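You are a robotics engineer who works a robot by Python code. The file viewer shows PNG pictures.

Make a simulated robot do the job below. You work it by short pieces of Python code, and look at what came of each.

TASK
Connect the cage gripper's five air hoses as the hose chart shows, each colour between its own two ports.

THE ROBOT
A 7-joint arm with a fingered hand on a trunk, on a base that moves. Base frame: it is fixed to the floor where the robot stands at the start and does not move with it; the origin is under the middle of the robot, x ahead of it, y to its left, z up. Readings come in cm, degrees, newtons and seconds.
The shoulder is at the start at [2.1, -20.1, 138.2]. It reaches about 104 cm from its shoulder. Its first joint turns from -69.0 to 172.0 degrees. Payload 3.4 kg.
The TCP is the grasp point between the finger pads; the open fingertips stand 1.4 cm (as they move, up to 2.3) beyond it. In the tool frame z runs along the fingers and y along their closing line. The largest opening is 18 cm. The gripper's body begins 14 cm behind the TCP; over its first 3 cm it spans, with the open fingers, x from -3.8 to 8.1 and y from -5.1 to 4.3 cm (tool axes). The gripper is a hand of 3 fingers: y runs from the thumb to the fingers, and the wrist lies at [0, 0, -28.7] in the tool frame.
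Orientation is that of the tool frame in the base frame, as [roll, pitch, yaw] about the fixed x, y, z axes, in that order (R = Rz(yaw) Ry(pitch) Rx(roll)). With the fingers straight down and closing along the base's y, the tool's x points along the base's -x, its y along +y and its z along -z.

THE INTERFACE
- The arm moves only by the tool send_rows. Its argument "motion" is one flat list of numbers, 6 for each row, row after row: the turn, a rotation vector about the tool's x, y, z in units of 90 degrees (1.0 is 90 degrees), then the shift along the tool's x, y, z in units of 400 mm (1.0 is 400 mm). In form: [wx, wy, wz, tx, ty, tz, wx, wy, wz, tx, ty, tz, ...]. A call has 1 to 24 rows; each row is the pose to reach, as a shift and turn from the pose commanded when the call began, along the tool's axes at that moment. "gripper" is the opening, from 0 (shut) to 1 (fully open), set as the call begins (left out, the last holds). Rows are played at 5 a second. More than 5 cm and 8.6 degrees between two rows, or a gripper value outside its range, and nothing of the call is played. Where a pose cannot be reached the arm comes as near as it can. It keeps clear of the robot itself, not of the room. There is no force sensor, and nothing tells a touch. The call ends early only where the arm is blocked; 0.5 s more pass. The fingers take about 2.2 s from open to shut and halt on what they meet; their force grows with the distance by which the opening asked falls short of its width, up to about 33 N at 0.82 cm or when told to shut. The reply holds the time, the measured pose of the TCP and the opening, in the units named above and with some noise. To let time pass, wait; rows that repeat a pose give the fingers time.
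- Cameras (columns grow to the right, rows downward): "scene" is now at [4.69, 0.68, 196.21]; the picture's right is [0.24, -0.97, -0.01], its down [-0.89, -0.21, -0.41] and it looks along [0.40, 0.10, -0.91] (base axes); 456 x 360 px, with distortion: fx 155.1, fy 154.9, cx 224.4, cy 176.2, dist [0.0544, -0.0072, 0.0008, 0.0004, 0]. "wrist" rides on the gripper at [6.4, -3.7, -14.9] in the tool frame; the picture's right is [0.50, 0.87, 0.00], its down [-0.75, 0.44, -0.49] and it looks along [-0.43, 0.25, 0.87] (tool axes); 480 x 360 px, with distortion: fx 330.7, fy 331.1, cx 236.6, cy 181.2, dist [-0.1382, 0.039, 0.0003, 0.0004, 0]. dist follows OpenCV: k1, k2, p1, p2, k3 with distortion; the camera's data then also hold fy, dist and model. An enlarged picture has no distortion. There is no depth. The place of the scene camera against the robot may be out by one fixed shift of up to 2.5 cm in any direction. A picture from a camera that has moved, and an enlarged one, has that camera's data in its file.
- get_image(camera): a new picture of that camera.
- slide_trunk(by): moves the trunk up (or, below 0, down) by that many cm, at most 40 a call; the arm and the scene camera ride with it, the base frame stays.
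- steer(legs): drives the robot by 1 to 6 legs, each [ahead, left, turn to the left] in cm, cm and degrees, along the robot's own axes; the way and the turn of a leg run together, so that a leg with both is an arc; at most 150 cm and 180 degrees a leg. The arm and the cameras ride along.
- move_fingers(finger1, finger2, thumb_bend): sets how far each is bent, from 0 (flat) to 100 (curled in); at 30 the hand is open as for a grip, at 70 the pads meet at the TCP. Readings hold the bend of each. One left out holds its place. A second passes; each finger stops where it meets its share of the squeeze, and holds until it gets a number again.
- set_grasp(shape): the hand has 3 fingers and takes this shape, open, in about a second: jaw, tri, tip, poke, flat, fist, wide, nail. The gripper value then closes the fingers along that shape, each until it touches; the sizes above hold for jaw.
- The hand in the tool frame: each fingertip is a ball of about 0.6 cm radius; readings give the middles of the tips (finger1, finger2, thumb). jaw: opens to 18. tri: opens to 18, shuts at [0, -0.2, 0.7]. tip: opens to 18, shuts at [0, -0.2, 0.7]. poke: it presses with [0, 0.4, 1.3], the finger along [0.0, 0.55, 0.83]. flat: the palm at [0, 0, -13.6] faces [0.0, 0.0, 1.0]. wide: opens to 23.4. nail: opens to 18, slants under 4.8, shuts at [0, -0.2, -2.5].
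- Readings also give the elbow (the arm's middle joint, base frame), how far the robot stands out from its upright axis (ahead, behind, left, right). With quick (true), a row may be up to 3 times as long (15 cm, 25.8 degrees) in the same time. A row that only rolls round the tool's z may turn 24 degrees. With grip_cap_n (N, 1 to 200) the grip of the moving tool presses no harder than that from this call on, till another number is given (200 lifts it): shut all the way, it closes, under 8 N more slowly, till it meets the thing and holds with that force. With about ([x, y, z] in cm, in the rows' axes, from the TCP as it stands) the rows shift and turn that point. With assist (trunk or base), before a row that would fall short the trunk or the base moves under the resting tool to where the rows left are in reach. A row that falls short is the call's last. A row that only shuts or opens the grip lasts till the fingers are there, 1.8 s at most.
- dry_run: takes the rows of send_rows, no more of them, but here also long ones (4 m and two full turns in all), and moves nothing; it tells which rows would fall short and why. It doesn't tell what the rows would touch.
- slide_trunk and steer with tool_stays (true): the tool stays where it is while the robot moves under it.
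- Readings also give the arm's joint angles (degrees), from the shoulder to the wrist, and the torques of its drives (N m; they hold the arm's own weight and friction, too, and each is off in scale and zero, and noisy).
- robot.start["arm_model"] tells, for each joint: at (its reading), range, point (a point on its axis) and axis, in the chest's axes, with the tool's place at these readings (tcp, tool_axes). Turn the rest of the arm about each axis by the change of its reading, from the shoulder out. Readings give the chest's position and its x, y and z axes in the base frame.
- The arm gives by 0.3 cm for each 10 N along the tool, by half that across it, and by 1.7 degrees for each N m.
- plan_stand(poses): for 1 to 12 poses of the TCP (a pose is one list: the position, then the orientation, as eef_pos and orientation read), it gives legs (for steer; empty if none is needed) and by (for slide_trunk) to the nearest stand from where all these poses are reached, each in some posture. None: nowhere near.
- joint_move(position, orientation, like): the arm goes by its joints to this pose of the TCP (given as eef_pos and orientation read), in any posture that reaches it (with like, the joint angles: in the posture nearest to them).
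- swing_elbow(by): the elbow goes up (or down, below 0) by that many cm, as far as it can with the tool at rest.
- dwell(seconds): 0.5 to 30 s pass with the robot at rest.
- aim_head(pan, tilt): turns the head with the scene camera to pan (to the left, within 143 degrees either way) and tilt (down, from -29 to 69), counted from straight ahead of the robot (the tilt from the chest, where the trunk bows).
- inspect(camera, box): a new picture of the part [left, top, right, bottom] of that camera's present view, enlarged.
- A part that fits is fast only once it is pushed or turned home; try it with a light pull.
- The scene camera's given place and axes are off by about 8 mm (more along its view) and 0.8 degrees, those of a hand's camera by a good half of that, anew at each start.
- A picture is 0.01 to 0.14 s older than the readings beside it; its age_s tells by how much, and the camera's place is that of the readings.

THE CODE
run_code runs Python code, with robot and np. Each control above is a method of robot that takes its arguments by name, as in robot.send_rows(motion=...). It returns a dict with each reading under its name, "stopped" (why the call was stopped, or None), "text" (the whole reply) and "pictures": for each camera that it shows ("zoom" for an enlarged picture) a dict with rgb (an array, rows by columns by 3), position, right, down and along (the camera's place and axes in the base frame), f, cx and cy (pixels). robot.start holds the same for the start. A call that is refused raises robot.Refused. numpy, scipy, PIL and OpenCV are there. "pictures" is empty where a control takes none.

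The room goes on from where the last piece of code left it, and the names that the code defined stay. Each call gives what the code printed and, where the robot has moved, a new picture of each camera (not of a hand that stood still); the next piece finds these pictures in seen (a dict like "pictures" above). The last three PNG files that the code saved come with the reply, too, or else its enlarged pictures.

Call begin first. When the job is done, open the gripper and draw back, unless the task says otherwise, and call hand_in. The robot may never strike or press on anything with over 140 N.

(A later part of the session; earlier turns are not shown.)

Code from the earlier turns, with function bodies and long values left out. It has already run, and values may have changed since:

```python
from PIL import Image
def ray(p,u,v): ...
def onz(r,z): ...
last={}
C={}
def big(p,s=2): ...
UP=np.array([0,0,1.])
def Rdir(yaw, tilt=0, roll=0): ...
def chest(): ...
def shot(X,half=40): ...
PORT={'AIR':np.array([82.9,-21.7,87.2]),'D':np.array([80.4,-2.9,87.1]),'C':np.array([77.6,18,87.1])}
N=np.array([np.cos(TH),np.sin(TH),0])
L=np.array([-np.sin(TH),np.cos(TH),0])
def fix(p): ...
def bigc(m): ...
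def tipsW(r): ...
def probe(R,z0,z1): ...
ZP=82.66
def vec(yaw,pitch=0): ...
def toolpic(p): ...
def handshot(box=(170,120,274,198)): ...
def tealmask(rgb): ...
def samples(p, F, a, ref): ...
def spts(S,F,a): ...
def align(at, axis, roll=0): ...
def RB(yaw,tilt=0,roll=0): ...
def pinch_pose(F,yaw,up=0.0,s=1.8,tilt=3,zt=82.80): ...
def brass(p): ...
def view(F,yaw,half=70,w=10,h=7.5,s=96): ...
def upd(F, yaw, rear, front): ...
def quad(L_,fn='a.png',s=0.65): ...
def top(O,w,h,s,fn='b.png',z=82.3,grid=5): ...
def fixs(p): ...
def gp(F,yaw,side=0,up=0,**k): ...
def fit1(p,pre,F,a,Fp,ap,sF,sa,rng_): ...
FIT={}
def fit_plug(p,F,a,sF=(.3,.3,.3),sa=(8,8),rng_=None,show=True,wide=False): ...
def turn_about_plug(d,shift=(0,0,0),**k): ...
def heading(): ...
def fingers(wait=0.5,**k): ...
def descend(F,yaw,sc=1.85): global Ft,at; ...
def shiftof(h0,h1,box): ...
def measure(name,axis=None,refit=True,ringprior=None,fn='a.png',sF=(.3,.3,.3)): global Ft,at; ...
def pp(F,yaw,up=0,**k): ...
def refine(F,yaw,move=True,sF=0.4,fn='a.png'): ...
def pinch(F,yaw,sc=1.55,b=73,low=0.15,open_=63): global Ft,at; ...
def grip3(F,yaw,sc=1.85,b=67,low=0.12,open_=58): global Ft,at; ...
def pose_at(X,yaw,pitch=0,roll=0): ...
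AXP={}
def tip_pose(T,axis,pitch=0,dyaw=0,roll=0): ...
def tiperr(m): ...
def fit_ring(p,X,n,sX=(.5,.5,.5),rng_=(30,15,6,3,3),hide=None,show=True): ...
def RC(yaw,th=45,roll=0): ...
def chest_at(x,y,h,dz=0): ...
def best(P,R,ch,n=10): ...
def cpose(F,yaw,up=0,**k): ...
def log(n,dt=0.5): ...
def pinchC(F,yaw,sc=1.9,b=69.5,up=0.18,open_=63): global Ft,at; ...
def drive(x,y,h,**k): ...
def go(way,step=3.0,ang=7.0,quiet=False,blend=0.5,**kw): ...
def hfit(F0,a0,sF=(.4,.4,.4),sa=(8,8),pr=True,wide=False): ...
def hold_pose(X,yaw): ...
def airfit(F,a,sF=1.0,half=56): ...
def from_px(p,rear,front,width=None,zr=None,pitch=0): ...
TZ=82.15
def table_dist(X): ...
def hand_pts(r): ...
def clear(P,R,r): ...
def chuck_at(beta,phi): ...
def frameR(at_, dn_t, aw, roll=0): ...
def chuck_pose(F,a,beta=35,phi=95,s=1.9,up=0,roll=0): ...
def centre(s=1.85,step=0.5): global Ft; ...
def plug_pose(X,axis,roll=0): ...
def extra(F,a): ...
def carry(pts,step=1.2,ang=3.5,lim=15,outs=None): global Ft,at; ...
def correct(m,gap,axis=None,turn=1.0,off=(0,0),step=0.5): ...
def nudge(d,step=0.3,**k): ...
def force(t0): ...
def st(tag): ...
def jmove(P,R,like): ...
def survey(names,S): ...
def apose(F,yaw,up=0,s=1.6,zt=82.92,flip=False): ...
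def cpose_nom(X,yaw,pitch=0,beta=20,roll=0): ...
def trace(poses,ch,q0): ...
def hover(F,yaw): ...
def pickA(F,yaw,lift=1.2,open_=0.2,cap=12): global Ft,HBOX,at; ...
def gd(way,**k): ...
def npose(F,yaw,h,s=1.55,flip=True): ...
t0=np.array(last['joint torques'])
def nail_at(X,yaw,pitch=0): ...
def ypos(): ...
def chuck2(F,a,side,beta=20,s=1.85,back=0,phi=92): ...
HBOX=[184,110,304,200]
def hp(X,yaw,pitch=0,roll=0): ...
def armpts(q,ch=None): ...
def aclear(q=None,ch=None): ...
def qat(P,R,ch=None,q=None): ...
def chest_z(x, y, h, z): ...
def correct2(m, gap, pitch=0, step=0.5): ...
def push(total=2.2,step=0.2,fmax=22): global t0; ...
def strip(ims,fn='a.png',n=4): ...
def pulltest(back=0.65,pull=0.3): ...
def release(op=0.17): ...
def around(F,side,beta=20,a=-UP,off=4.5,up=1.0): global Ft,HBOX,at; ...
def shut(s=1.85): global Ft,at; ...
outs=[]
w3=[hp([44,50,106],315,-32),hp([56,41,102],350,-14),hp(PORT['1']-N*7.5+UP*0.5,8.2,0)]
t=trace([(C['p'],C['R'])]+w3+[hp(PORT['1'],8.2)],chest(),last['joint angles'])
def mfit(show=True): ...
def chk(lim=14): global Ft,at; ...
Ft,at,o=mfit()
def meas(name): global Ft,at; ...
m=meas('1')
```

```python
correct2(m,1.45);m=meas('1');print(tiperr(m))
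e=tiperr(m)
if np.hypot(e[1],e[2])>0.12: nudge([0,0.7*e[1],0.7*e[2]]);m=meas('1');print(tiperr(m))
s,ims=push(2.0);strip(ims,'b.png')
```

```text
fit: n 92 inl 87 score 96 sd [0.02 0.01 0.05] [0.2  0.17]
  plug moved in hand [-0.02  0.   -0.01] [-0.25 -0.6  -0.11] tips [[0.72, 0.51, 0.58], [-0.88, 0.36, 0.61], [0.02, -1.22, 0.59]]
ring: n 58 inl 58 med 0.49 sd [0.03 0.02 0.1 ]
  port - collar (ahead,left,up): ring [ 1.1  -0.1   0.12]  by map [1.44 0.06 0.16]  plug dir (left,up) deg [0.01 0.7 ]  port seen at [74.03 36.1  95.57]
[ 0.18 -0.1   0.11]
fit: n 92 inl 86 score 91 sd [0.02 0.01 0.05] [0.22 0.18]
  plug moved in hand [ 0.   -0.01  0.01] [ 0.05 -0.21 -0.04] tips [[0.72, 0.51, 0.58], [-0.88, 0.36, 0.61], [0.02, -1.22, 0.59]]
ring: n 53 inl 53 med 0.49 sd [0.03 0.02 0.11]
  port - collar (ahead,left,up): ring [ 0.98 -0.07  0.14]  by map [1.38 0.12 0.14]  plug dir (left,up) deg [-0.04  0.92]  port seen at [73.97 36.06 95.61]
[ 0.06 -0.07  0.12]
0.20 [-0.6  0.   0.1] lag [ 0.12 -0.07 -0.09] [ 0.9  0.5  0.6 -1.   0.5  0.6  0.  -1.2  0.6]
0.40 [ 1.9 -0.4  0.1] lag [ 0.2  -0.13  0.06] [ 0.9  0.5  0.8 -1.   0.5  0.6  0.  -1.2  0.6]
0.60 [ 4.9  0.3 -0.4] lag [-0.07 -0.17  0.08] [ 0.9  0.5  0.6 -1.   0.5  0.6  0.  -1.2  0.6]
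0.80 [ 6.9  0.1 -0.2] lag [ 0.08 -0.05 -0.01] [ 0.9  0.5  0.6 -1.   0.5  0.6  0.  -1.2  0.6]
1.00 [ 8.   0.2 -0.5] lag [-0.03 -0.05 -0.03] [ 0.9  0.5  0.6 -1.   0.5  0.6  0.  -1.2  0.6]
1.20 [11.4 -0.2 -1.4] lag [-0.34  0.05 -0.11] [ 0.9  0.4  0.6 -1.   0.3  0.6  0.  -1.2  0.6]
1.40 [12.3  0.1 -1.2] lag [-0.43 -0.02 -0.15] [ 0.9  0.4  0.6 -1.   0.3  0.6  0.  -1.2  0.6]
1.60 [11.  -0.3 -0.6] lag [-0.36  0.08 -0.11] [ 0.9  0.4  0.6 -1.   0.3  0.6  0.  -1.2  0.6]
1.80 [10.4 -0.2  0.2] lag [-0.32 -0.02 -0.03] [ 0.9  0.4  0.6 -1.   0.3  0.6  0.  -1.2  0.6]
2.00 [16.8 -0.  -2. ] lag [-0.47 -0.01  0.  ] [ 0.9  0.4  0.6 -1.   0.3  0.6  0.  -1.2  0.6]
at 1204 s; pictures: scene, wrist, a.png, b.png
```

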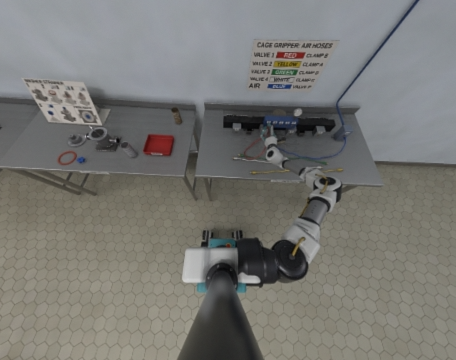

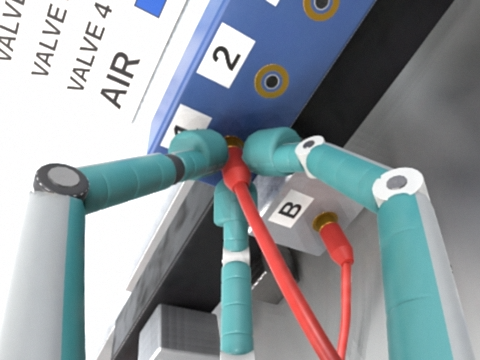

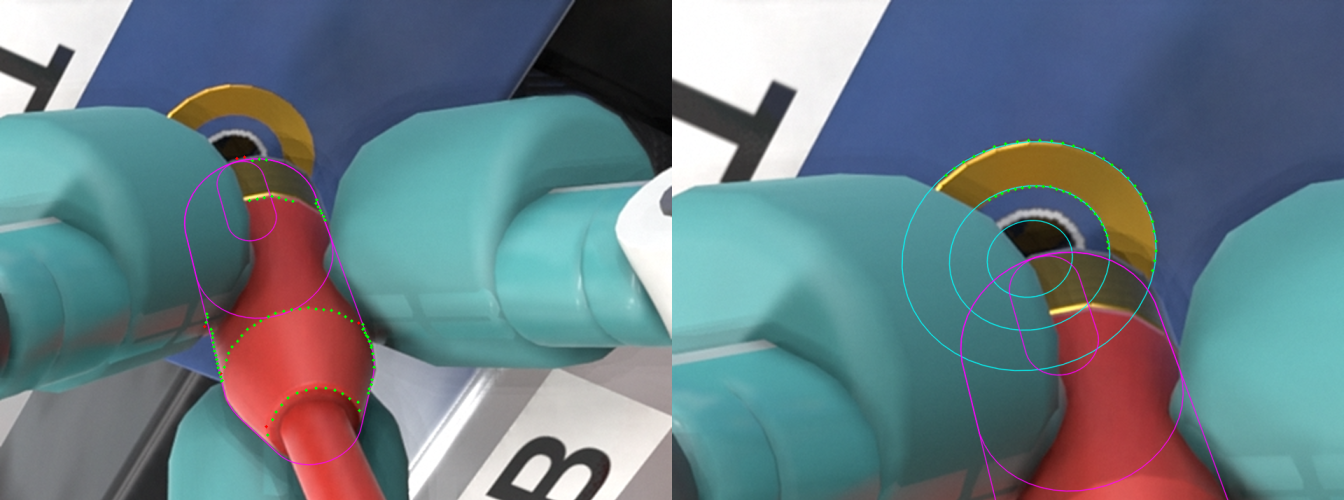

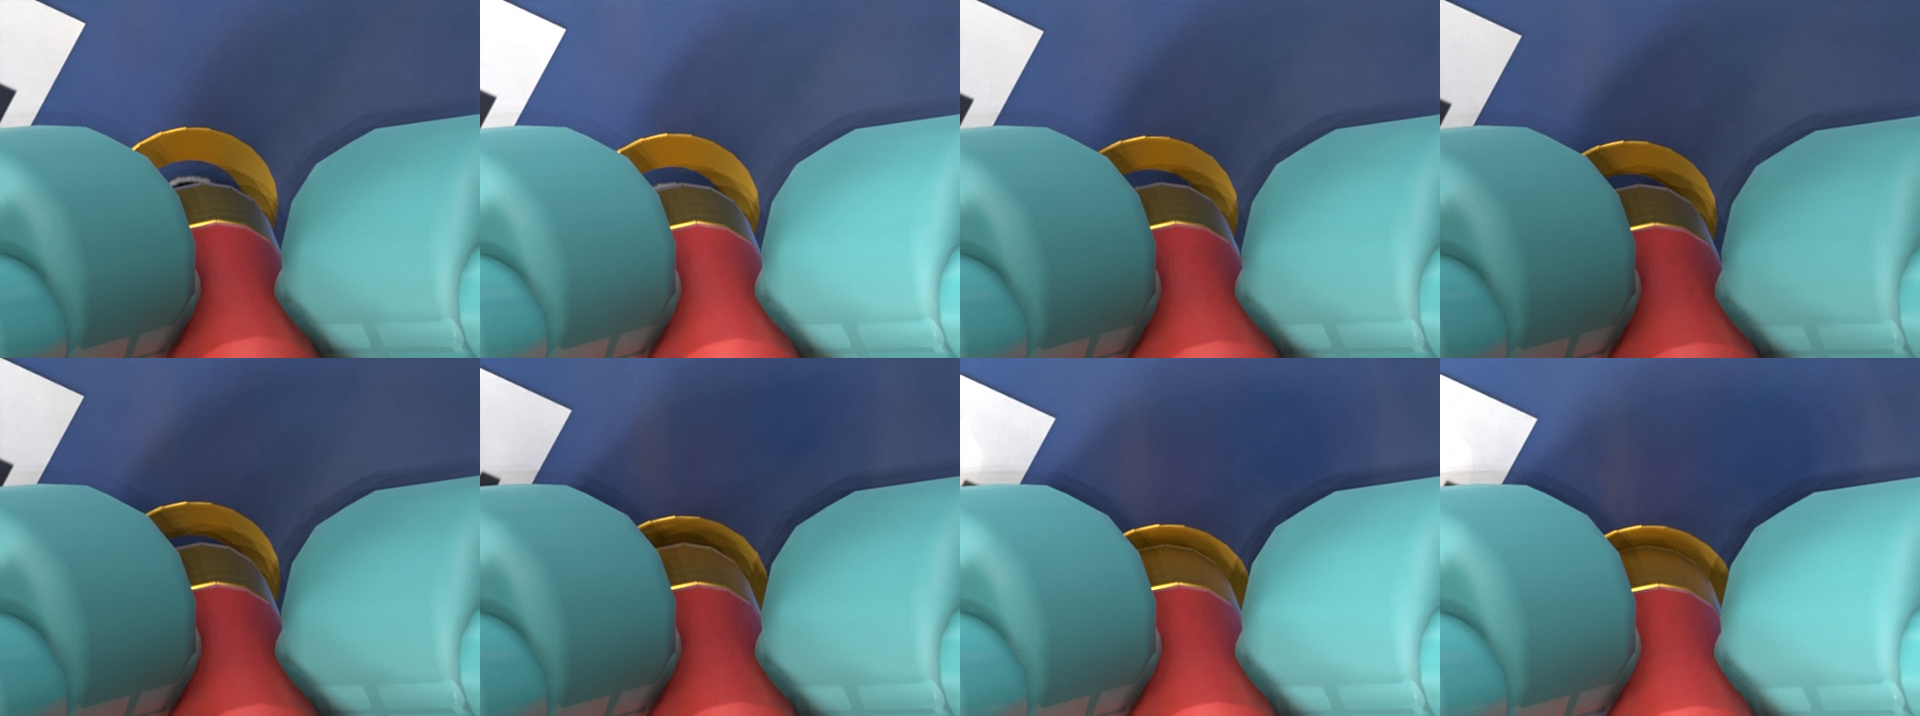

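```python
ims=pulltest(0.6,0.3);strip(ims,'b.png')
ims=release();robot.dwell(seconds=1)
quad(ims,s=1.2)
```

```text
neutral [ 4.48 -0.74  0.01] lag [ 0.01 -0.1  -0.07] [[0.87, 0.41, 0.62], [-0.97, 0.33, 0.64], [0.02, -1.22, 0.59]]
pull [-2.17 -0.4   0.47] lag [ 0.32 -0.03 -0.12] [[0.89, 0.49, 0.69], [-0.97, 0.33, 0.64], [0.02, -1.22, 0.59]]
neutral [ 5.3  -0.16 -0.51] lag [ 0.08 -0.04 -0.11] [[0.89, 0.49, 0.69], [-0.97, 0.33, 0.64], [0.02, -1.22, 0.59]]
at 1215 s; pictures: scene, wrist, b.png, a.png
```

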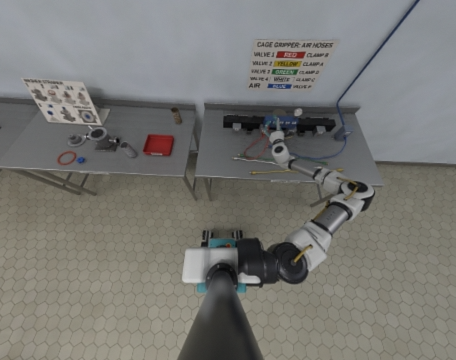

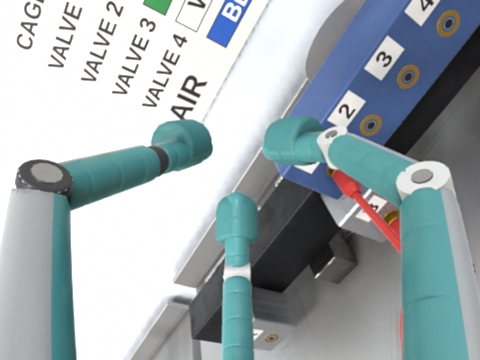

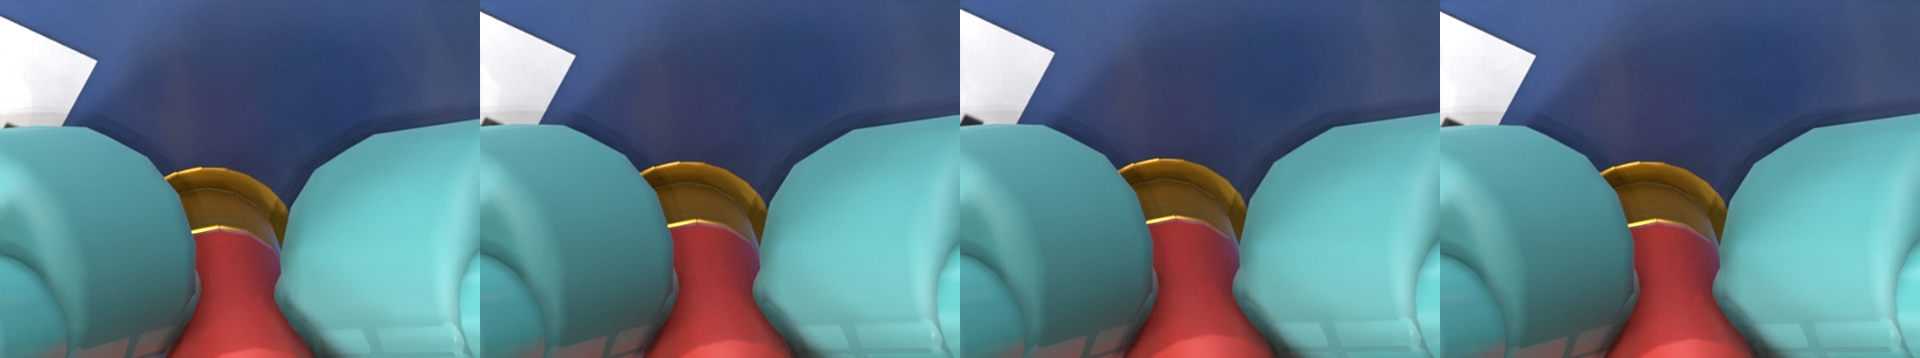

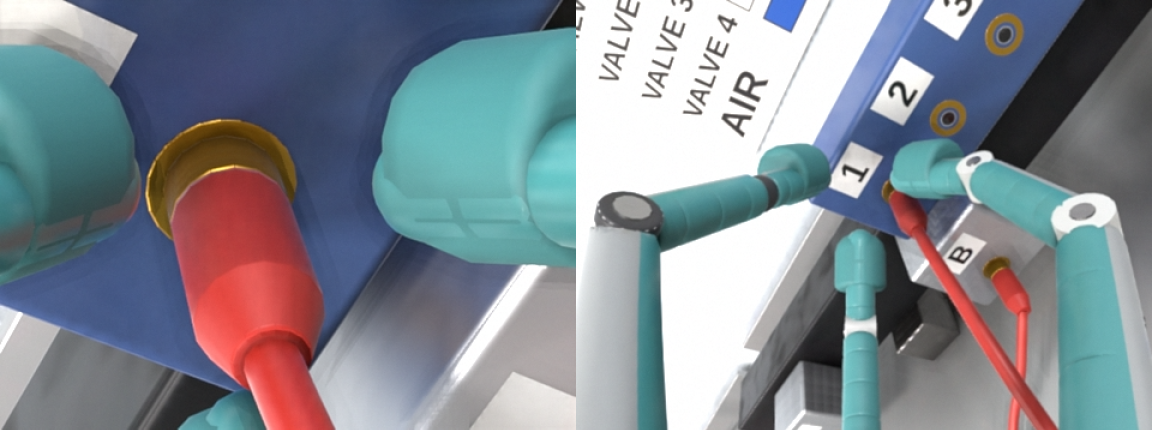

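```python
gd((C['p']-N*8+UP*4,C['R']),quiet=True)
w1=[cpose_nom([48,28,106],330,-40,10),(np.array([40,28,100.]),Rdir(200+180,0))]
t=trace([(C['p'],C['R'])]+w1,chest(),last['joint angles']);print(t,[aclear(q) for q in t[1]])
gd(w1)
drive(-2,2,8);print(last['joint angles'],last['chest position'])
zz=top([62,0],110,60,9)
for h in(110,290):
    print(h,best(np.array([54,-20,80.3]),Rdir(h+180,0),chest()),best(np.array([60,-52,80.3]),Rdir(h+180,0),chest()))
```

```text
(15, [[73, 69, -93, 113, -16, -47, -77], [97, 61, -95, 127, 53, -99, -77], [99, 64, -94, 111, 94, -91, -53]]) [21.7, 38.6, 41.6]
at [39.99, 27.75, 99.96] err [-0.01 -0.25 -0.04] [-0.34 -0.23 -0.  ] w 3.07 q [108.4, 63.0, -105.6, 111.8, 96.1, -87.0, -51.8]
base [-1.68, 3.2, 8.2] None tcp [56.73, -23.47, 99.86]
[108.4, 63.1, -105.5, 111.6, 96.2, -87.0, -52.2] [-0.65, 2.9, 125.71]
110 [([56, 59, -71, 110, 69, -85, 37], 30, 113), ([77, 59, -94, 88, -97, 73, -161], 11, 120)] [([67, 68, -80, 69, 86, -74, -11], 41, 119), ([70, 65, -86, 44, -85, 73, 145], 27, 119)]
290 [([77, 59, -94, 88, -97, 73, 19], 42, 120), ([73, 61, -93, 111, 74, -76, -140], 32, 119), ([39, -22, 35, 92, -40, -111, 132], 1, 99)] [([73, 65, -91, 44, -82, 72, -35], 42, 120), ([38, 38, 4, 62, 28, -104, 148], 11, 103), ([64, 67, -76, 69, 84, -76, 169], 3, 118)]
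at 1226 s; pictures: scene, wrist, b.png
```

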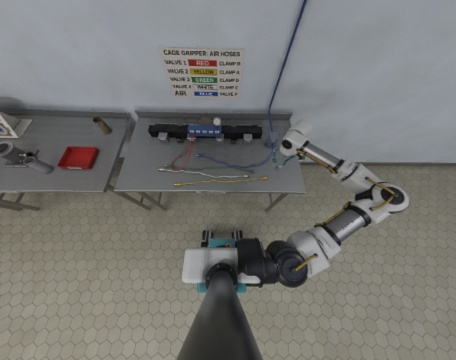

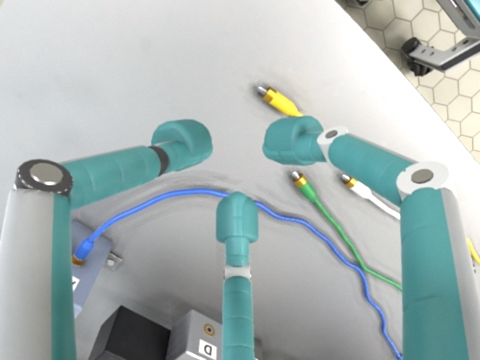

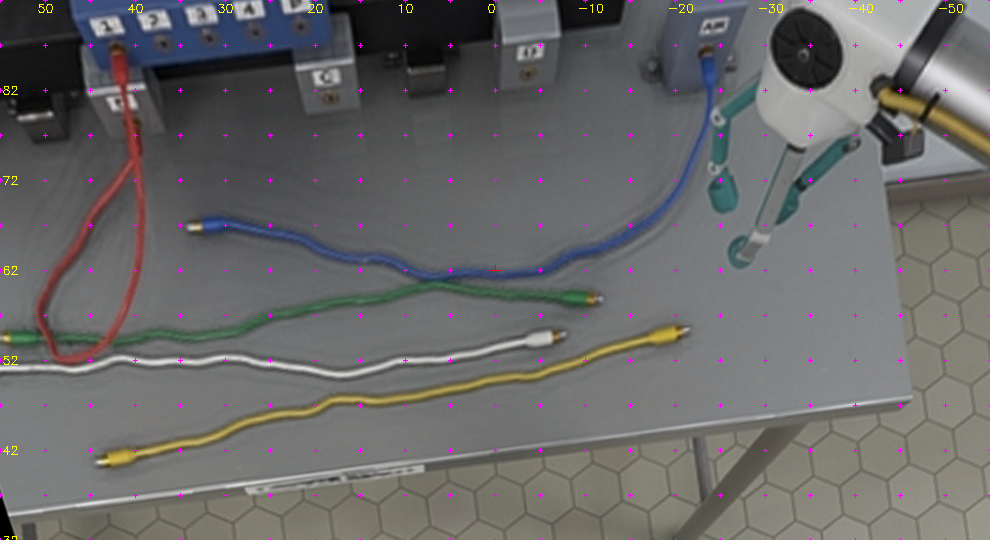

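```python
w=fix(robot.get_image(camera='wrist')['pictures']['wrist'])
A=onz(ray(w,298,113),ZP);B=onz(ray(w,266,92),ZP);print(A,B,np.linalg.norm(A-B))
yaw=np.degrees(np.arctan2(*(B-A)[[1,0]]));F=B
robot.set_grasp(shape='nail');robot.send_rows(motion=[0]*6,gripper=0.2)
gd(npose(F,yaw,TZ+14,flip=False));gd(npose(F,yaw,TZ+6,flip=False));print(aclear())
F,yaw=refine(F,yaw,move=False,sF=0.6)
```

```text
[ 53.69 -17.07  82.66] [ 54.73 -20.84  82.66] 3.916215833256672
at [54.7, -19.31, 93.51] err [-0.15 -0.11 -0.14] [-0.03  0.1  -0.03] w 3.52 q [99.8, 61.2, -104.6, 115.9, 90.0, -81.7, 47.0]
at [54.85, -19.33, 85.6] err [-0.   -0.13 -0.05] [-0.05  0.19  0.07] w 3.52 q [91.5, 59.6, -106.9, 113.2, 82.8, -74.6, 47.3]
27.6
fit: n 193 inl 176 score 216 sd [0.01 0.01 0.02] [0.11 0.3 ]
F [ 54.72 -20.8   82.68] yaw -76.8 change [-0.01  0.04  0.02] -2.3
at 1235 s; pictures: scene, wrist, a.png
```

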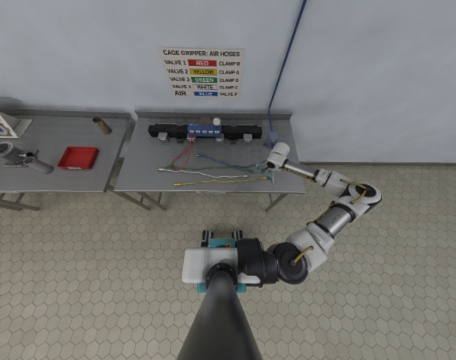

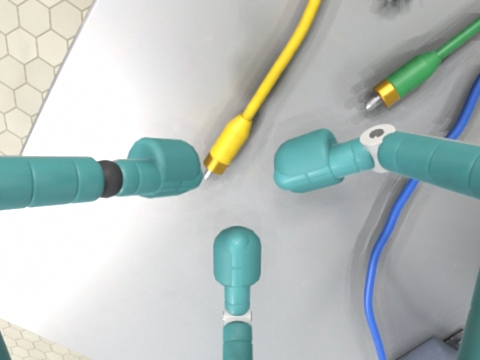

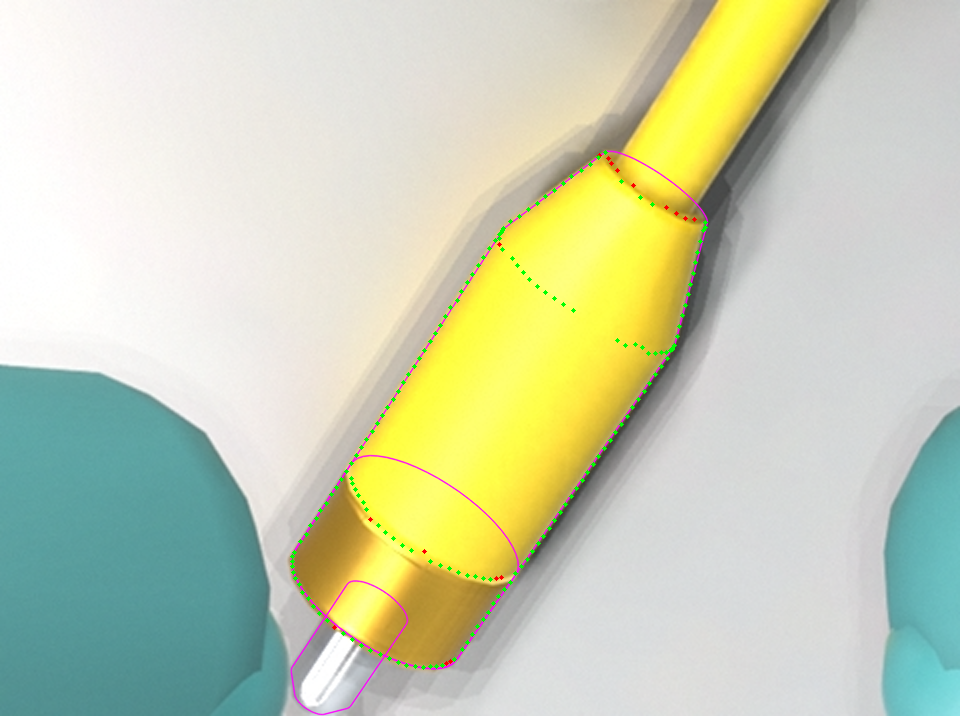

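```python
def pickN(F,yaw,flip,z0=TZ):
    global Ft,at,HBOX,t0
    AXP.clear();HBOX=[160,120,320,240]
    gd(npose(F,yaw,z0+2.0,flip=flip),quiet=True);robot.dwell(seconds=0.5)
    Ft,at,o0=hfit(C['R'].T@(F-C['p']),C['R'].T@vec(yaw),sF=(.3,.3,.08),sa=(4,1),wide=True)
    if FIT['score']<80: quad([o0]);raise RuntimeError('fit')
    F=C['p']+C['R']@Ft;print('F',F)
    go(npose(F,yaw,z0+1.25,flip=flip),step=0.3,quiet=True,blend=0)
    last.update(robot.dwell(seconds=0.5));t0=np.array(last['joint torques'])
    for h in(1.0,0.85,0.72,0.6,0.5):
        go(npose(F,yaw,z0+h,flip=flip),step=0.3,quiet=True,blend=0);f=st('h %.2f'%h)
        if f[2]<-3: break
    Ft,at,o0=hfit(C['R'].T@(F-C['p']),C['R'].T@vec(yaw),sF=(.3,.3,.2),sa=(4,1),wide=True)
    robot.send_rows(motion=[0]*6,gripper=0,grip_cap_n=5);log(3)
    Ft,at,o1=hfit(Ft,at,sF=(.3,.3,.3),wide=True)
    go((C['p']+UP*1.6,C['R']),step=0.8,quiet=True)
    robot.send_rows(motion=[0]*6,gripper=0,grip_cap_n=10);log(2)
    Ft,at,o2=hfit(Ft,at,sF=(.3,.3,.3),wide=True)
    quad([o1,o2])
pickN(F,yaw,False)
```

```text
score 213 Ft [-1.76 -0.57 -1.05] at [-1.    0.01  0.  ] head [-76.56  -0.34] | s [ 3.81 -0.33  1.79] left [ 1.83  1.82 -1.83] up [1.45 1.39 1.32] tips [ 2.05  1.23 -2.52 -2.09  1.25 -2.44  0.01 -2.41 -2.38]
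F [ 54.73 -21.07  82.68]
h 1.00 [0.14 0.02 0.13] lag [ 0.12 -0.02 -0.05] [[2.05, 1.23, -2.52], [-2.09, 1.25, -2.44], [0.01, -2.41, -2.38]]
h 0.85 [ 0.4  -0.17 -0.75] lag [ 0.11  0.09 -0.03] [[2.05, 1.23, -2.52], [-2.09, 1.25, -2.44], [0.01, -2.41, -2.38]]
h 0.72 [ 0.21 -0.31 -0.25] lag [-0.05 -0.02  0.03] [[2.05, 1.23, -2.52], [-2.09, 1.25, -2.44], [0.01, -2.41, -2.38]]
h 0.60 [ 0.86  0.01 -1.26] lag [-0.04  0.02  0.06] [[2.05, 1.23, -2.52], [-2.09, 1.25, -2.44], [0.01, -2.41, -2.38]]
h 0.50 [ 0.02  0.2  -1.02] lag [-0.05  0.02  0.12] [[2.05, 1.23, -2.52], [-2.09, 1.25, -2.44], [0.01, -2.41, -2.38]]
  score 211 Ft [-1.58 -0.56 -2.4 ] at [-1.    0.   -0.01] head [-76.73   0.53] | s [ 3.62 -0.52  1.59] left [ 1.79  1.81 -1.85] up [ 0.15  0.03 -0.01] tips [ 2.05  1.23 -2.52 -2.09  1.25 -2.44  0.01 -2.41 -2.38]
   t 1244.8 [72.0, 72.0, 48.0] [[1.31, 0.84, -2.52], [-1.14, 0.71, -2.58], [-0.01, -1.38, -2.6]]
  score 131 Ft [-1.59 -0.28 -2.65] at [-1.    0.01 -0.02] head [-76.38   1.1 ] | s [2.89 0.45 1.59] left [ 1.14  1.   -1.09] up [-0.08 -0.06 -0.02] tips [ 1.31  0.84 -2.52 -1.14  0.71 -2.58 -0.01 -1.38 -2.6 ]
   t 1247.7 [72.0, 73.0, 48.0] [[1.11, 0.7, -2.59], [-0.97, 0.75, -2.6], [-0.01, -1.38, -2.6]]
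  score 131 Ft [-1.71 -0.22 -2.5 ] at [-1.    0.04 -0.02] head [-74.37   1.3 ] | s [2.77 0.69 1.74] left [ 1.04  1.   -1.09] up [0.15 0.11 0.14] tips [ 1.11  0.7  -2.59 -0.97  0.75 -2.6  -0.01 -1.38 -2.6 ]
at 1248 s; pictures: scene, wrist, a.png
```

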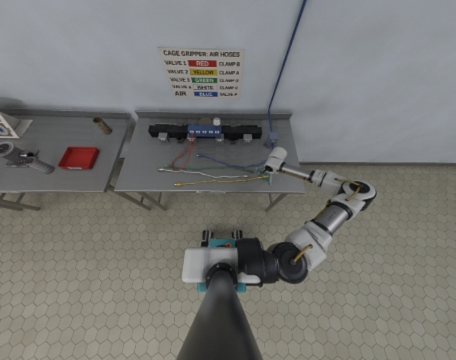

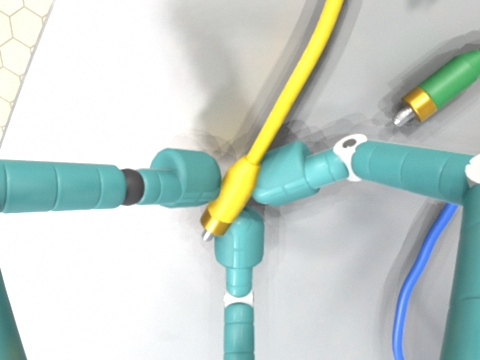

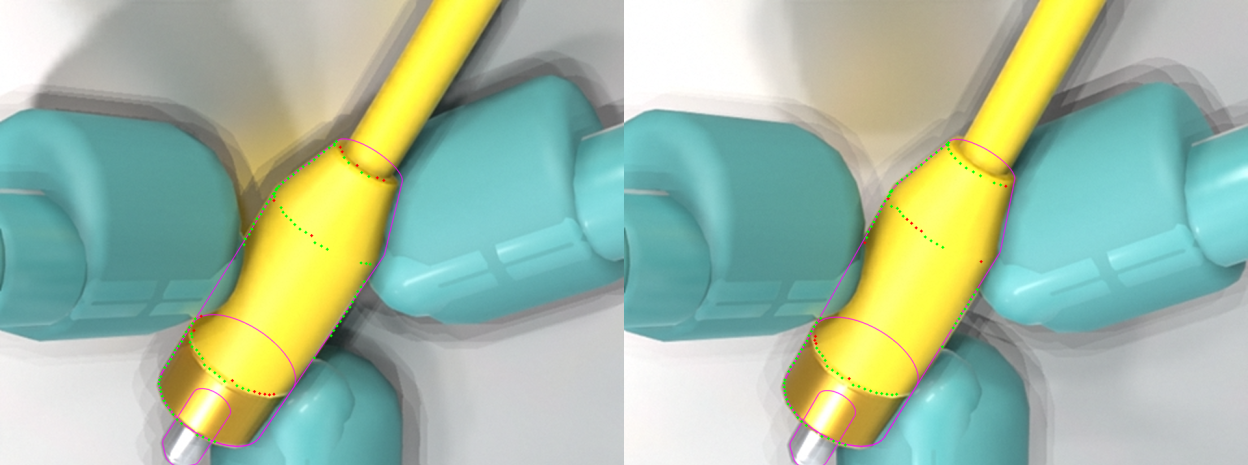

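```python
def edgeR(n,over,z): return np.array([47.7,-46.4,z])+N*n-L*over
outs=[]
gd(hold_pose([57,-30,85],-77),step=1,quiet=True);chk()
gd([hold_pose(edgeR(13,0,84.6),-80),hold_pose(edgeR(14,8.3,83.3),-81)],step=1);chk()
quad(outs);zz=top([60,-15],90,50,11)
```

```text
score 128 Ft [-1.71 -0.28 -2.58] at [-1.    0.03 -0.05] head [-77.71   2.99] | s [2.78 0.59 1.74] left [ 0.94  0.88 -1.18] up [0.14 0.04 0.14] tips [ 1.1   0.57 -2.57 -1.1   0.58 -2.59  0.   -1.51 -2.63]
at [62.83, -50.79, 80.75] err [0.02 0.09 0.03] [-0.16 -0.12  0.11] w 1.73 q [88.1, 63.2, -111.1, 66.4, 98.2, -66.8, 2.7]
  score 123 Ft [-1.67 -0.32 -2.61] at [-1.    0.02 -0.04] head [-81.55   2.18] | s [2.75 0.56 1.69] left [ 0.95  0.91 -1.15] up [0.07 0.01 0.09] tips [ 1.1   0.57 -2.57 -1.1   0.58 -2.59  0.   -1.51 -2.63]
at 1258 s; pictures: scene, wrist, a.png, b.png
```

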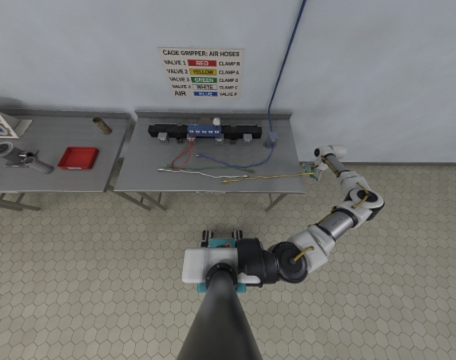

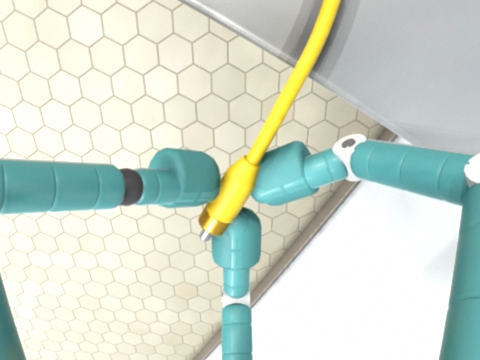

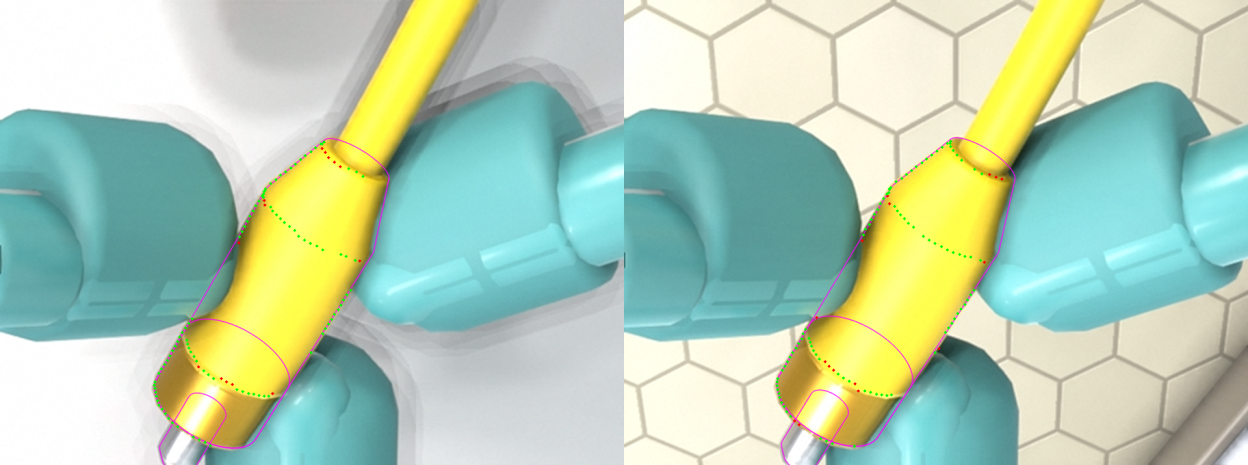

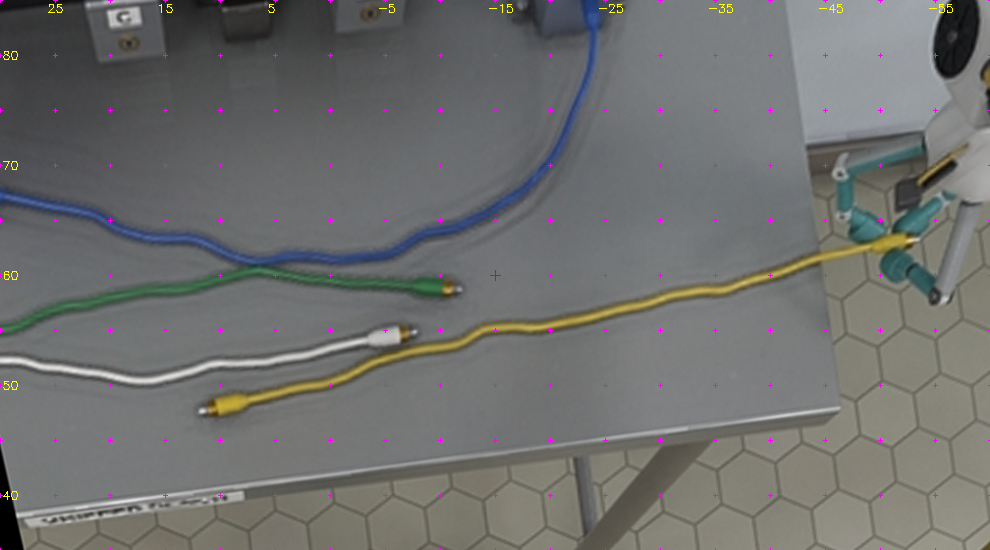

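```python
gd(hold_pose(edgeR(14,8.6,81.9),-81),step=0.4,quiet=True)
robot.send_rows(motion=[0]*6,gripper=0.2);robot.dwell(seconds=1)
w0=robot.get_image(camera='wrist')['pictures']['wrist']
gd((C['p']+UP*6,C['R']),step=1,quiet=True);robot.dwell(seconds=2)
v1=fix(shot(edgeR(14,6.5,80.5),56));Image.fromarray(np.hstack([big(w0)[:716],big(v1)[:716]])).save('a.png')
```

```text
at 1265 s; pictures: scene, wrist, a.png
```

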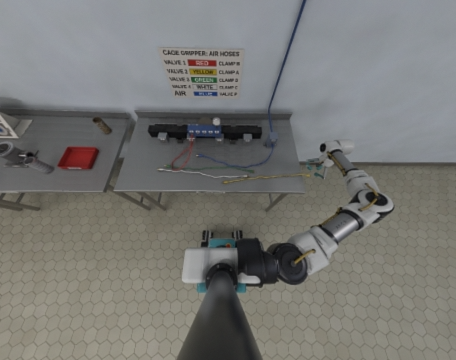

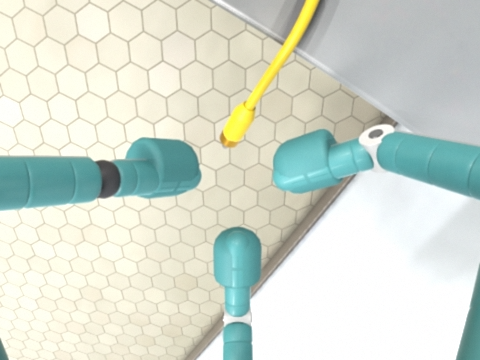

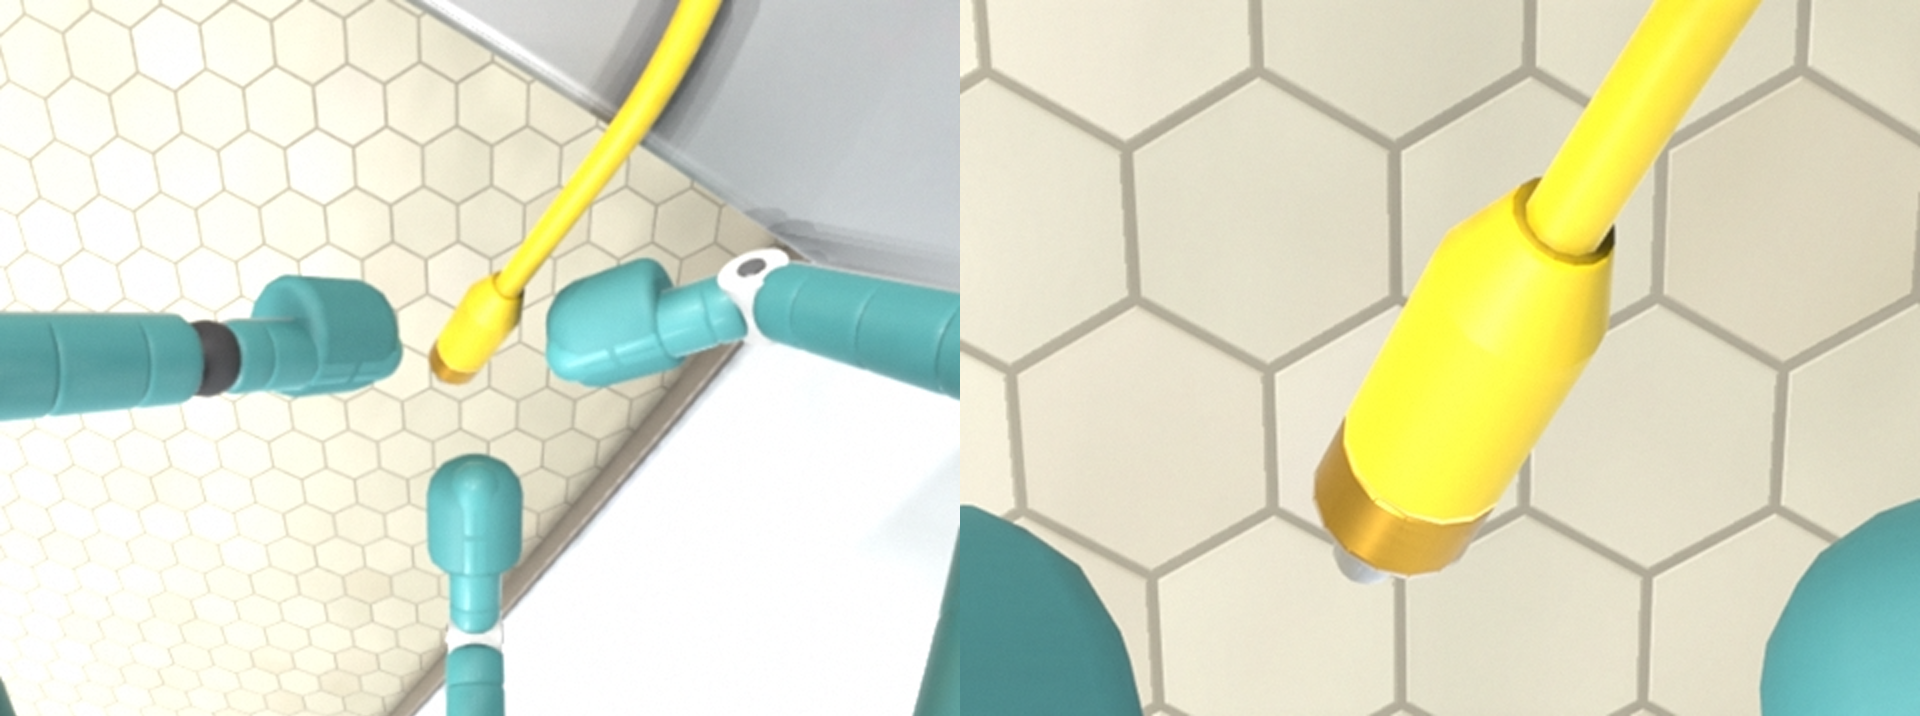

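```python
F,a=from_px(v1,(608/2,222/2),(432/2,508/2),zr=81,pitch=-28);print(F,a)
F,a,o,v=airfit(F,a,0.8);Image.fromarray(o).save('a.png')
for b in(25,30,35,40):
    P,R=chuck_pose(F,a,b,92);print(b,round(clear(P,R,2.3),2),qat(P,R)[:3],aclear(qat(P,R)[0]))
```

```text
[ 62.89 -51.92  79.26] [ 0.21 -0.85 -0.49]
fit: n 200 inl 189 score 232 sd [0.01 0.02 0.05] [0.11 0.24]
F [ 63.01 -52.06  78.67] head [-75.86 -29.47]
25 -0.6 (array([  91.64,   60.11, -129.63,   89.7 ,   55.59,  -70.08,  -50.58]), np.float64(0.0), 17) 12.1
30 -0.27 (array([  91.67,   61.88, -126.79,   88.57,   60.04,  -68.01,  -55.99]), np.float64(0.0), 20) 13.8
35 0.22 (array([  91.45,   63.25, -123.94,   86.8 ,   65.18,  -66.3 ,  -61.79]), np.float64(0.0), 23) 15.3
40 0.67 (array([  90.96,   64.19, -121.03,   84.34,   70.91,  -65.08,  -67.99]), np.float64(0.0), 26) 16.8
at 1266 s; pictures: scene, wrist, a.png
```

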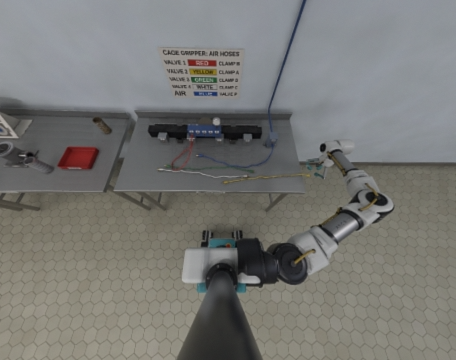

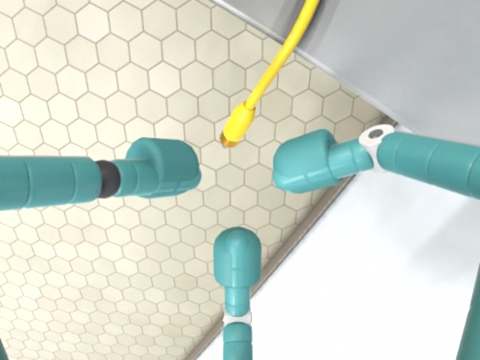

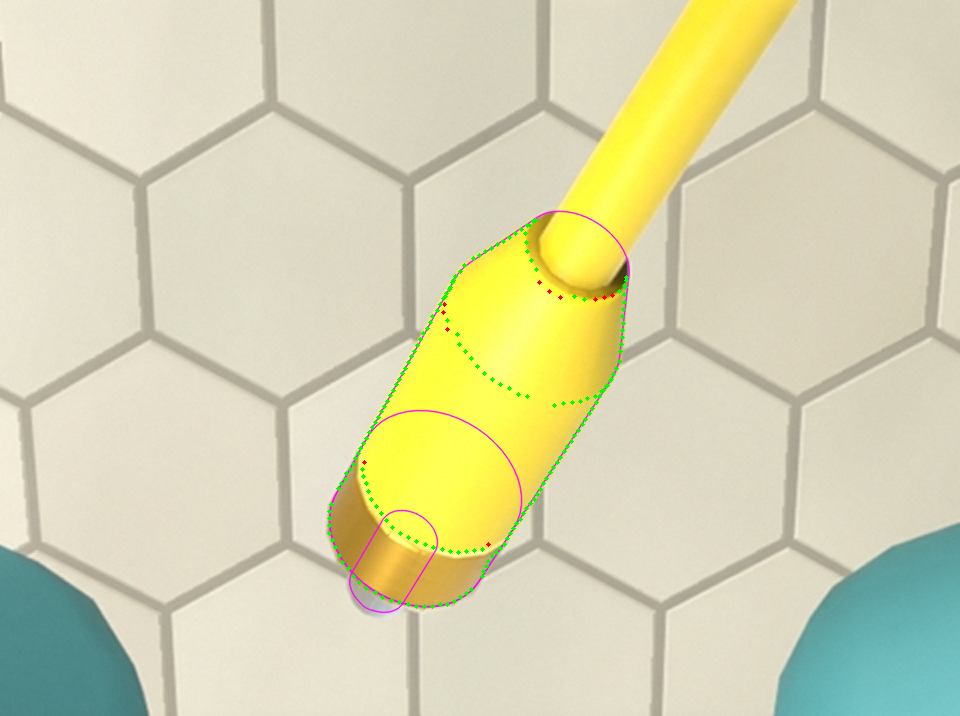

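```python
def around2(F,a,beta=38,op=0.19):
    global Ft,at,HBOX
    AXP.clear();outs=[]
    P,R=chuck_pose(F,a,beta,92,up=4);gd((P+UP*2,R),gripper=op,quiet=True);gd((P,R),quiet=True)
    F,a,o,v=airfit(F,a,0.5);outs.append(o)
    if FIT['score']<100: quad(outs);raise RuntimeError('fit')
    P,R=chuck_pose(F,a,beta,92,up=0);c=clear(P,R,2.2);print('clear',round(c,2))
    if c<0.35: quad(outs);raise RuntimeError('tight')
    gd(chuck_pose(F,a,beta,92,up=2),step=0.6,quiet=True);robot.dwell(seconds=0.5)
    HBOX=[184,110,304,200]
    Ft,at,o=hfit(C['R'].T@(F-C['p']),C['R'].T@a,wide=True);outs.append(o)
    if FIT['score']<100: quad(outs);raise RuntimeError('fit')
    print(centre());robot.dwell(seconds=0.5)
    Ft,at,o=hfit(Ft,at,wide=True);outs.append(o);return outs
gd((C['p']+UP*5,C['R']),quiet=True);robot.set_grasp(shape='jaw');robot.send_rows(motion=[0]*6,gripper=0.19)
outs=around2(F,a);quad(outs)
```

```text
fit: n 155 inl 144 score 176 sd [0.02 0.   0.05] [0.17 0.39]
F [ 63.   -51.94  78.78] head [-76.1  -28.89]
clear 0.45
  score 226 Ft [-0.06  0.3   3.55] at [ 0.   -0.61  0.79] head [-75.1  -29.59] | s [2.81 2.84 0.66] left [-2.09  1.99  0.  ] up [1.06 0.99 3.78] tips [ 2.04  1.21  0.69 -2.04  1.21  0.67  0.01 -2.3   0.72]
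[-0.06  1.43  1.33]
  score 213 Ft [ 0.15 -1.19  2.16] at [ 0.01 -0.61  0.79] head [-75.59 -29.21] | s [2.62 2.67 0.46] left [-1.94  2.14  0.18] up [-0.95 -1.03  1.75] tips [ 2.04  1.21  0.69 -2.04  1.21  0.67  0.01 -2.3   0.72]
at 1279 s; pictures: scene, wrist, a.png
```

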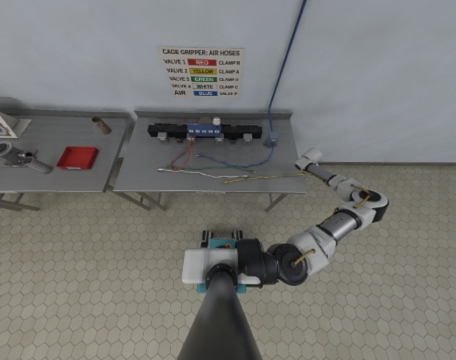

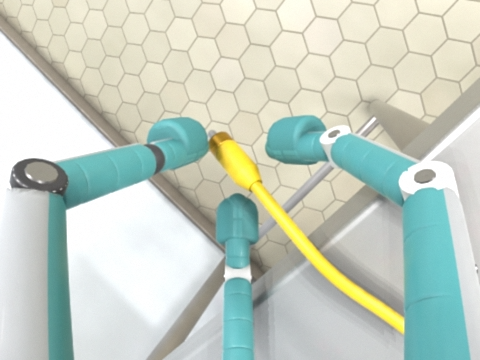

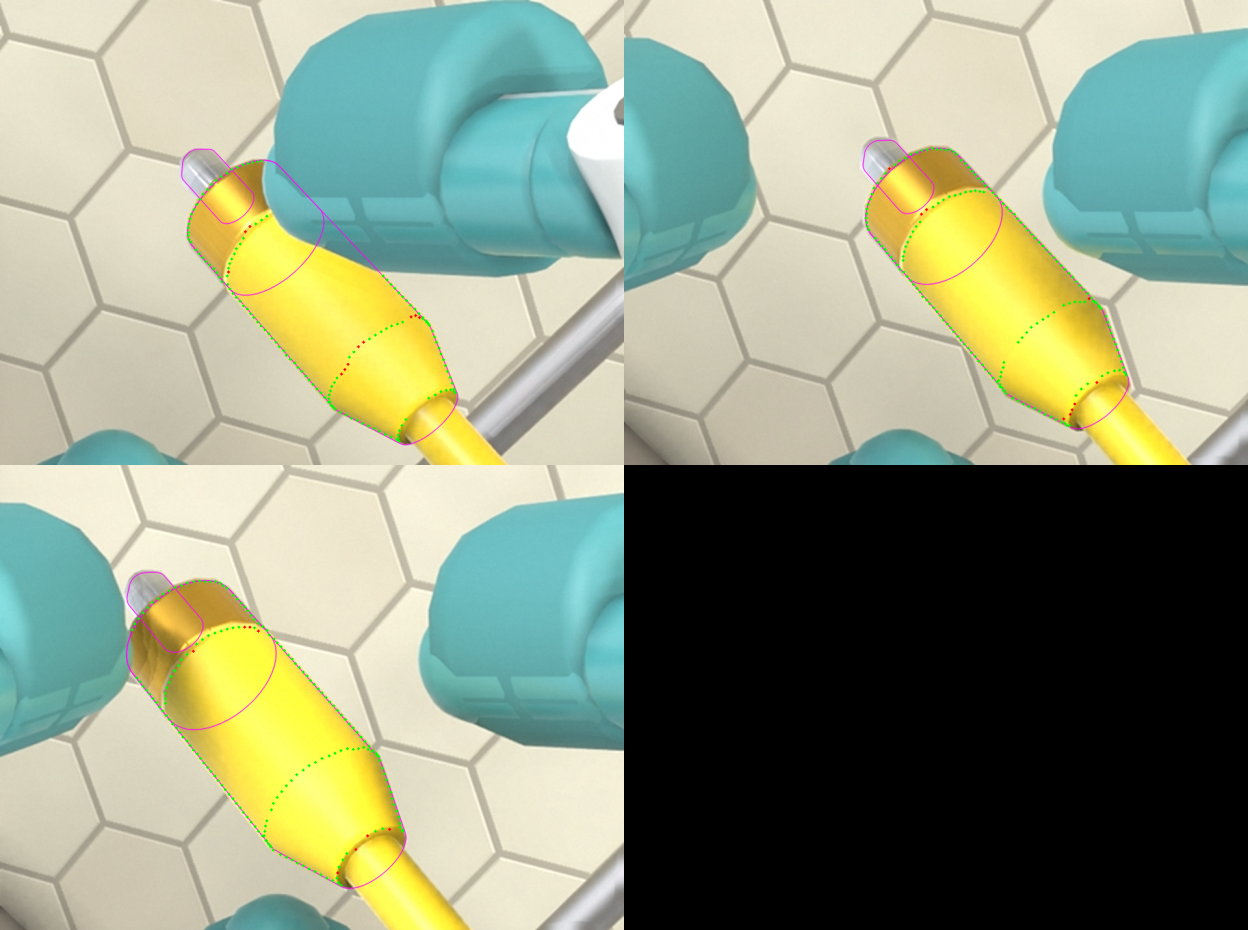

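```python
def mfit(show=True):
    hp_=toolpic(handshot(HBOX));res=[];c=np.array(last['fingertips']).mean(0)
    for by in(-0.08,-0.18,-0.28,-0.38,-0.5,-0.65):
        for bx in(-0.1,0,0.1):
            a0=np.array([bx,by,1.]);a0/=np.linalg.norm(a0);F0=c+np.array([0,0,0.05])+a0*1.8
            try: F1,a1,o=fit_plug(hp_,F0,a0,sF=(.4,.4,.4),sa=(8,8),show=False)
            except Exception as e: continue
            res.append((FIT['score'],F1,a1,o))
    res.sort(key=lambda r:-r[0])
    if show:
        for r in res[:5]: print(round(r[0]),r[1],r[2])
    FIT['score']=res[0][0];return res[0][1:]
outs=[shut()]
gd((C['p']+UP*8,C['R']),step=0.8,quiet=True);chk()
quad(outs)
```

```text
[ 0.13 -0.06 -0.05]
   t 1283.7 [67.0, 68.0, 69.0] [[1.12, 0.59, 0.69], [-1.07, 0.48, 0.62], [0.0, -0.67, 0.58]]
   t 1284.2 [67.0, 68.0, 69.0] [[1.07, 0.68, 0.67], [-0.85, 0.5, 0.68], [0.0, -0.67, 0.58]]
   t 1284.9 [67.0, 68.0, 69.0] [[1.18, 0.65, 0.7], [-0.84, 0.71, 0.72], [0.0, -0.67, 0.58]]
   t 1285.4 [67.0, 68.0, 69.0] [[1.1, 0.82, 0.72], [-0.84, 0.71, 0.72], [0.02, -0.63, 0.6]]
   t 1285.9 [67.0, 68.0, 69.0] [[1.1, 0.82, 0.72], [-0.84, 0.71, 0.72], [0.01, -0.69, 0.61]]
   t 1286.4 [67.0, 68.0, 69.0] [[1.1, 0.82, 0.72], [-0.84, 0.71, 0.72], [-0.03, -0.66, 0.56]]
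score 98 [ 0.18 -0.41  2.24] [ 0.02 -0.48  0.88]
  score 97 Ft [ 0.2  -0.35  2.22] at [ 0.03 -0.46  0.89] head [-77.59 -39.75] | s [1.83 1.85 1.34] left [-0.97  0.97  0.24] up [-0.21 -0.29  1.03] tips [ 1.1   0.73  0.69 -0.84  0.71  0.72 -0.03 -0.66  0.56]
at 1291 s; pictures: scene, wrist, a.png
```

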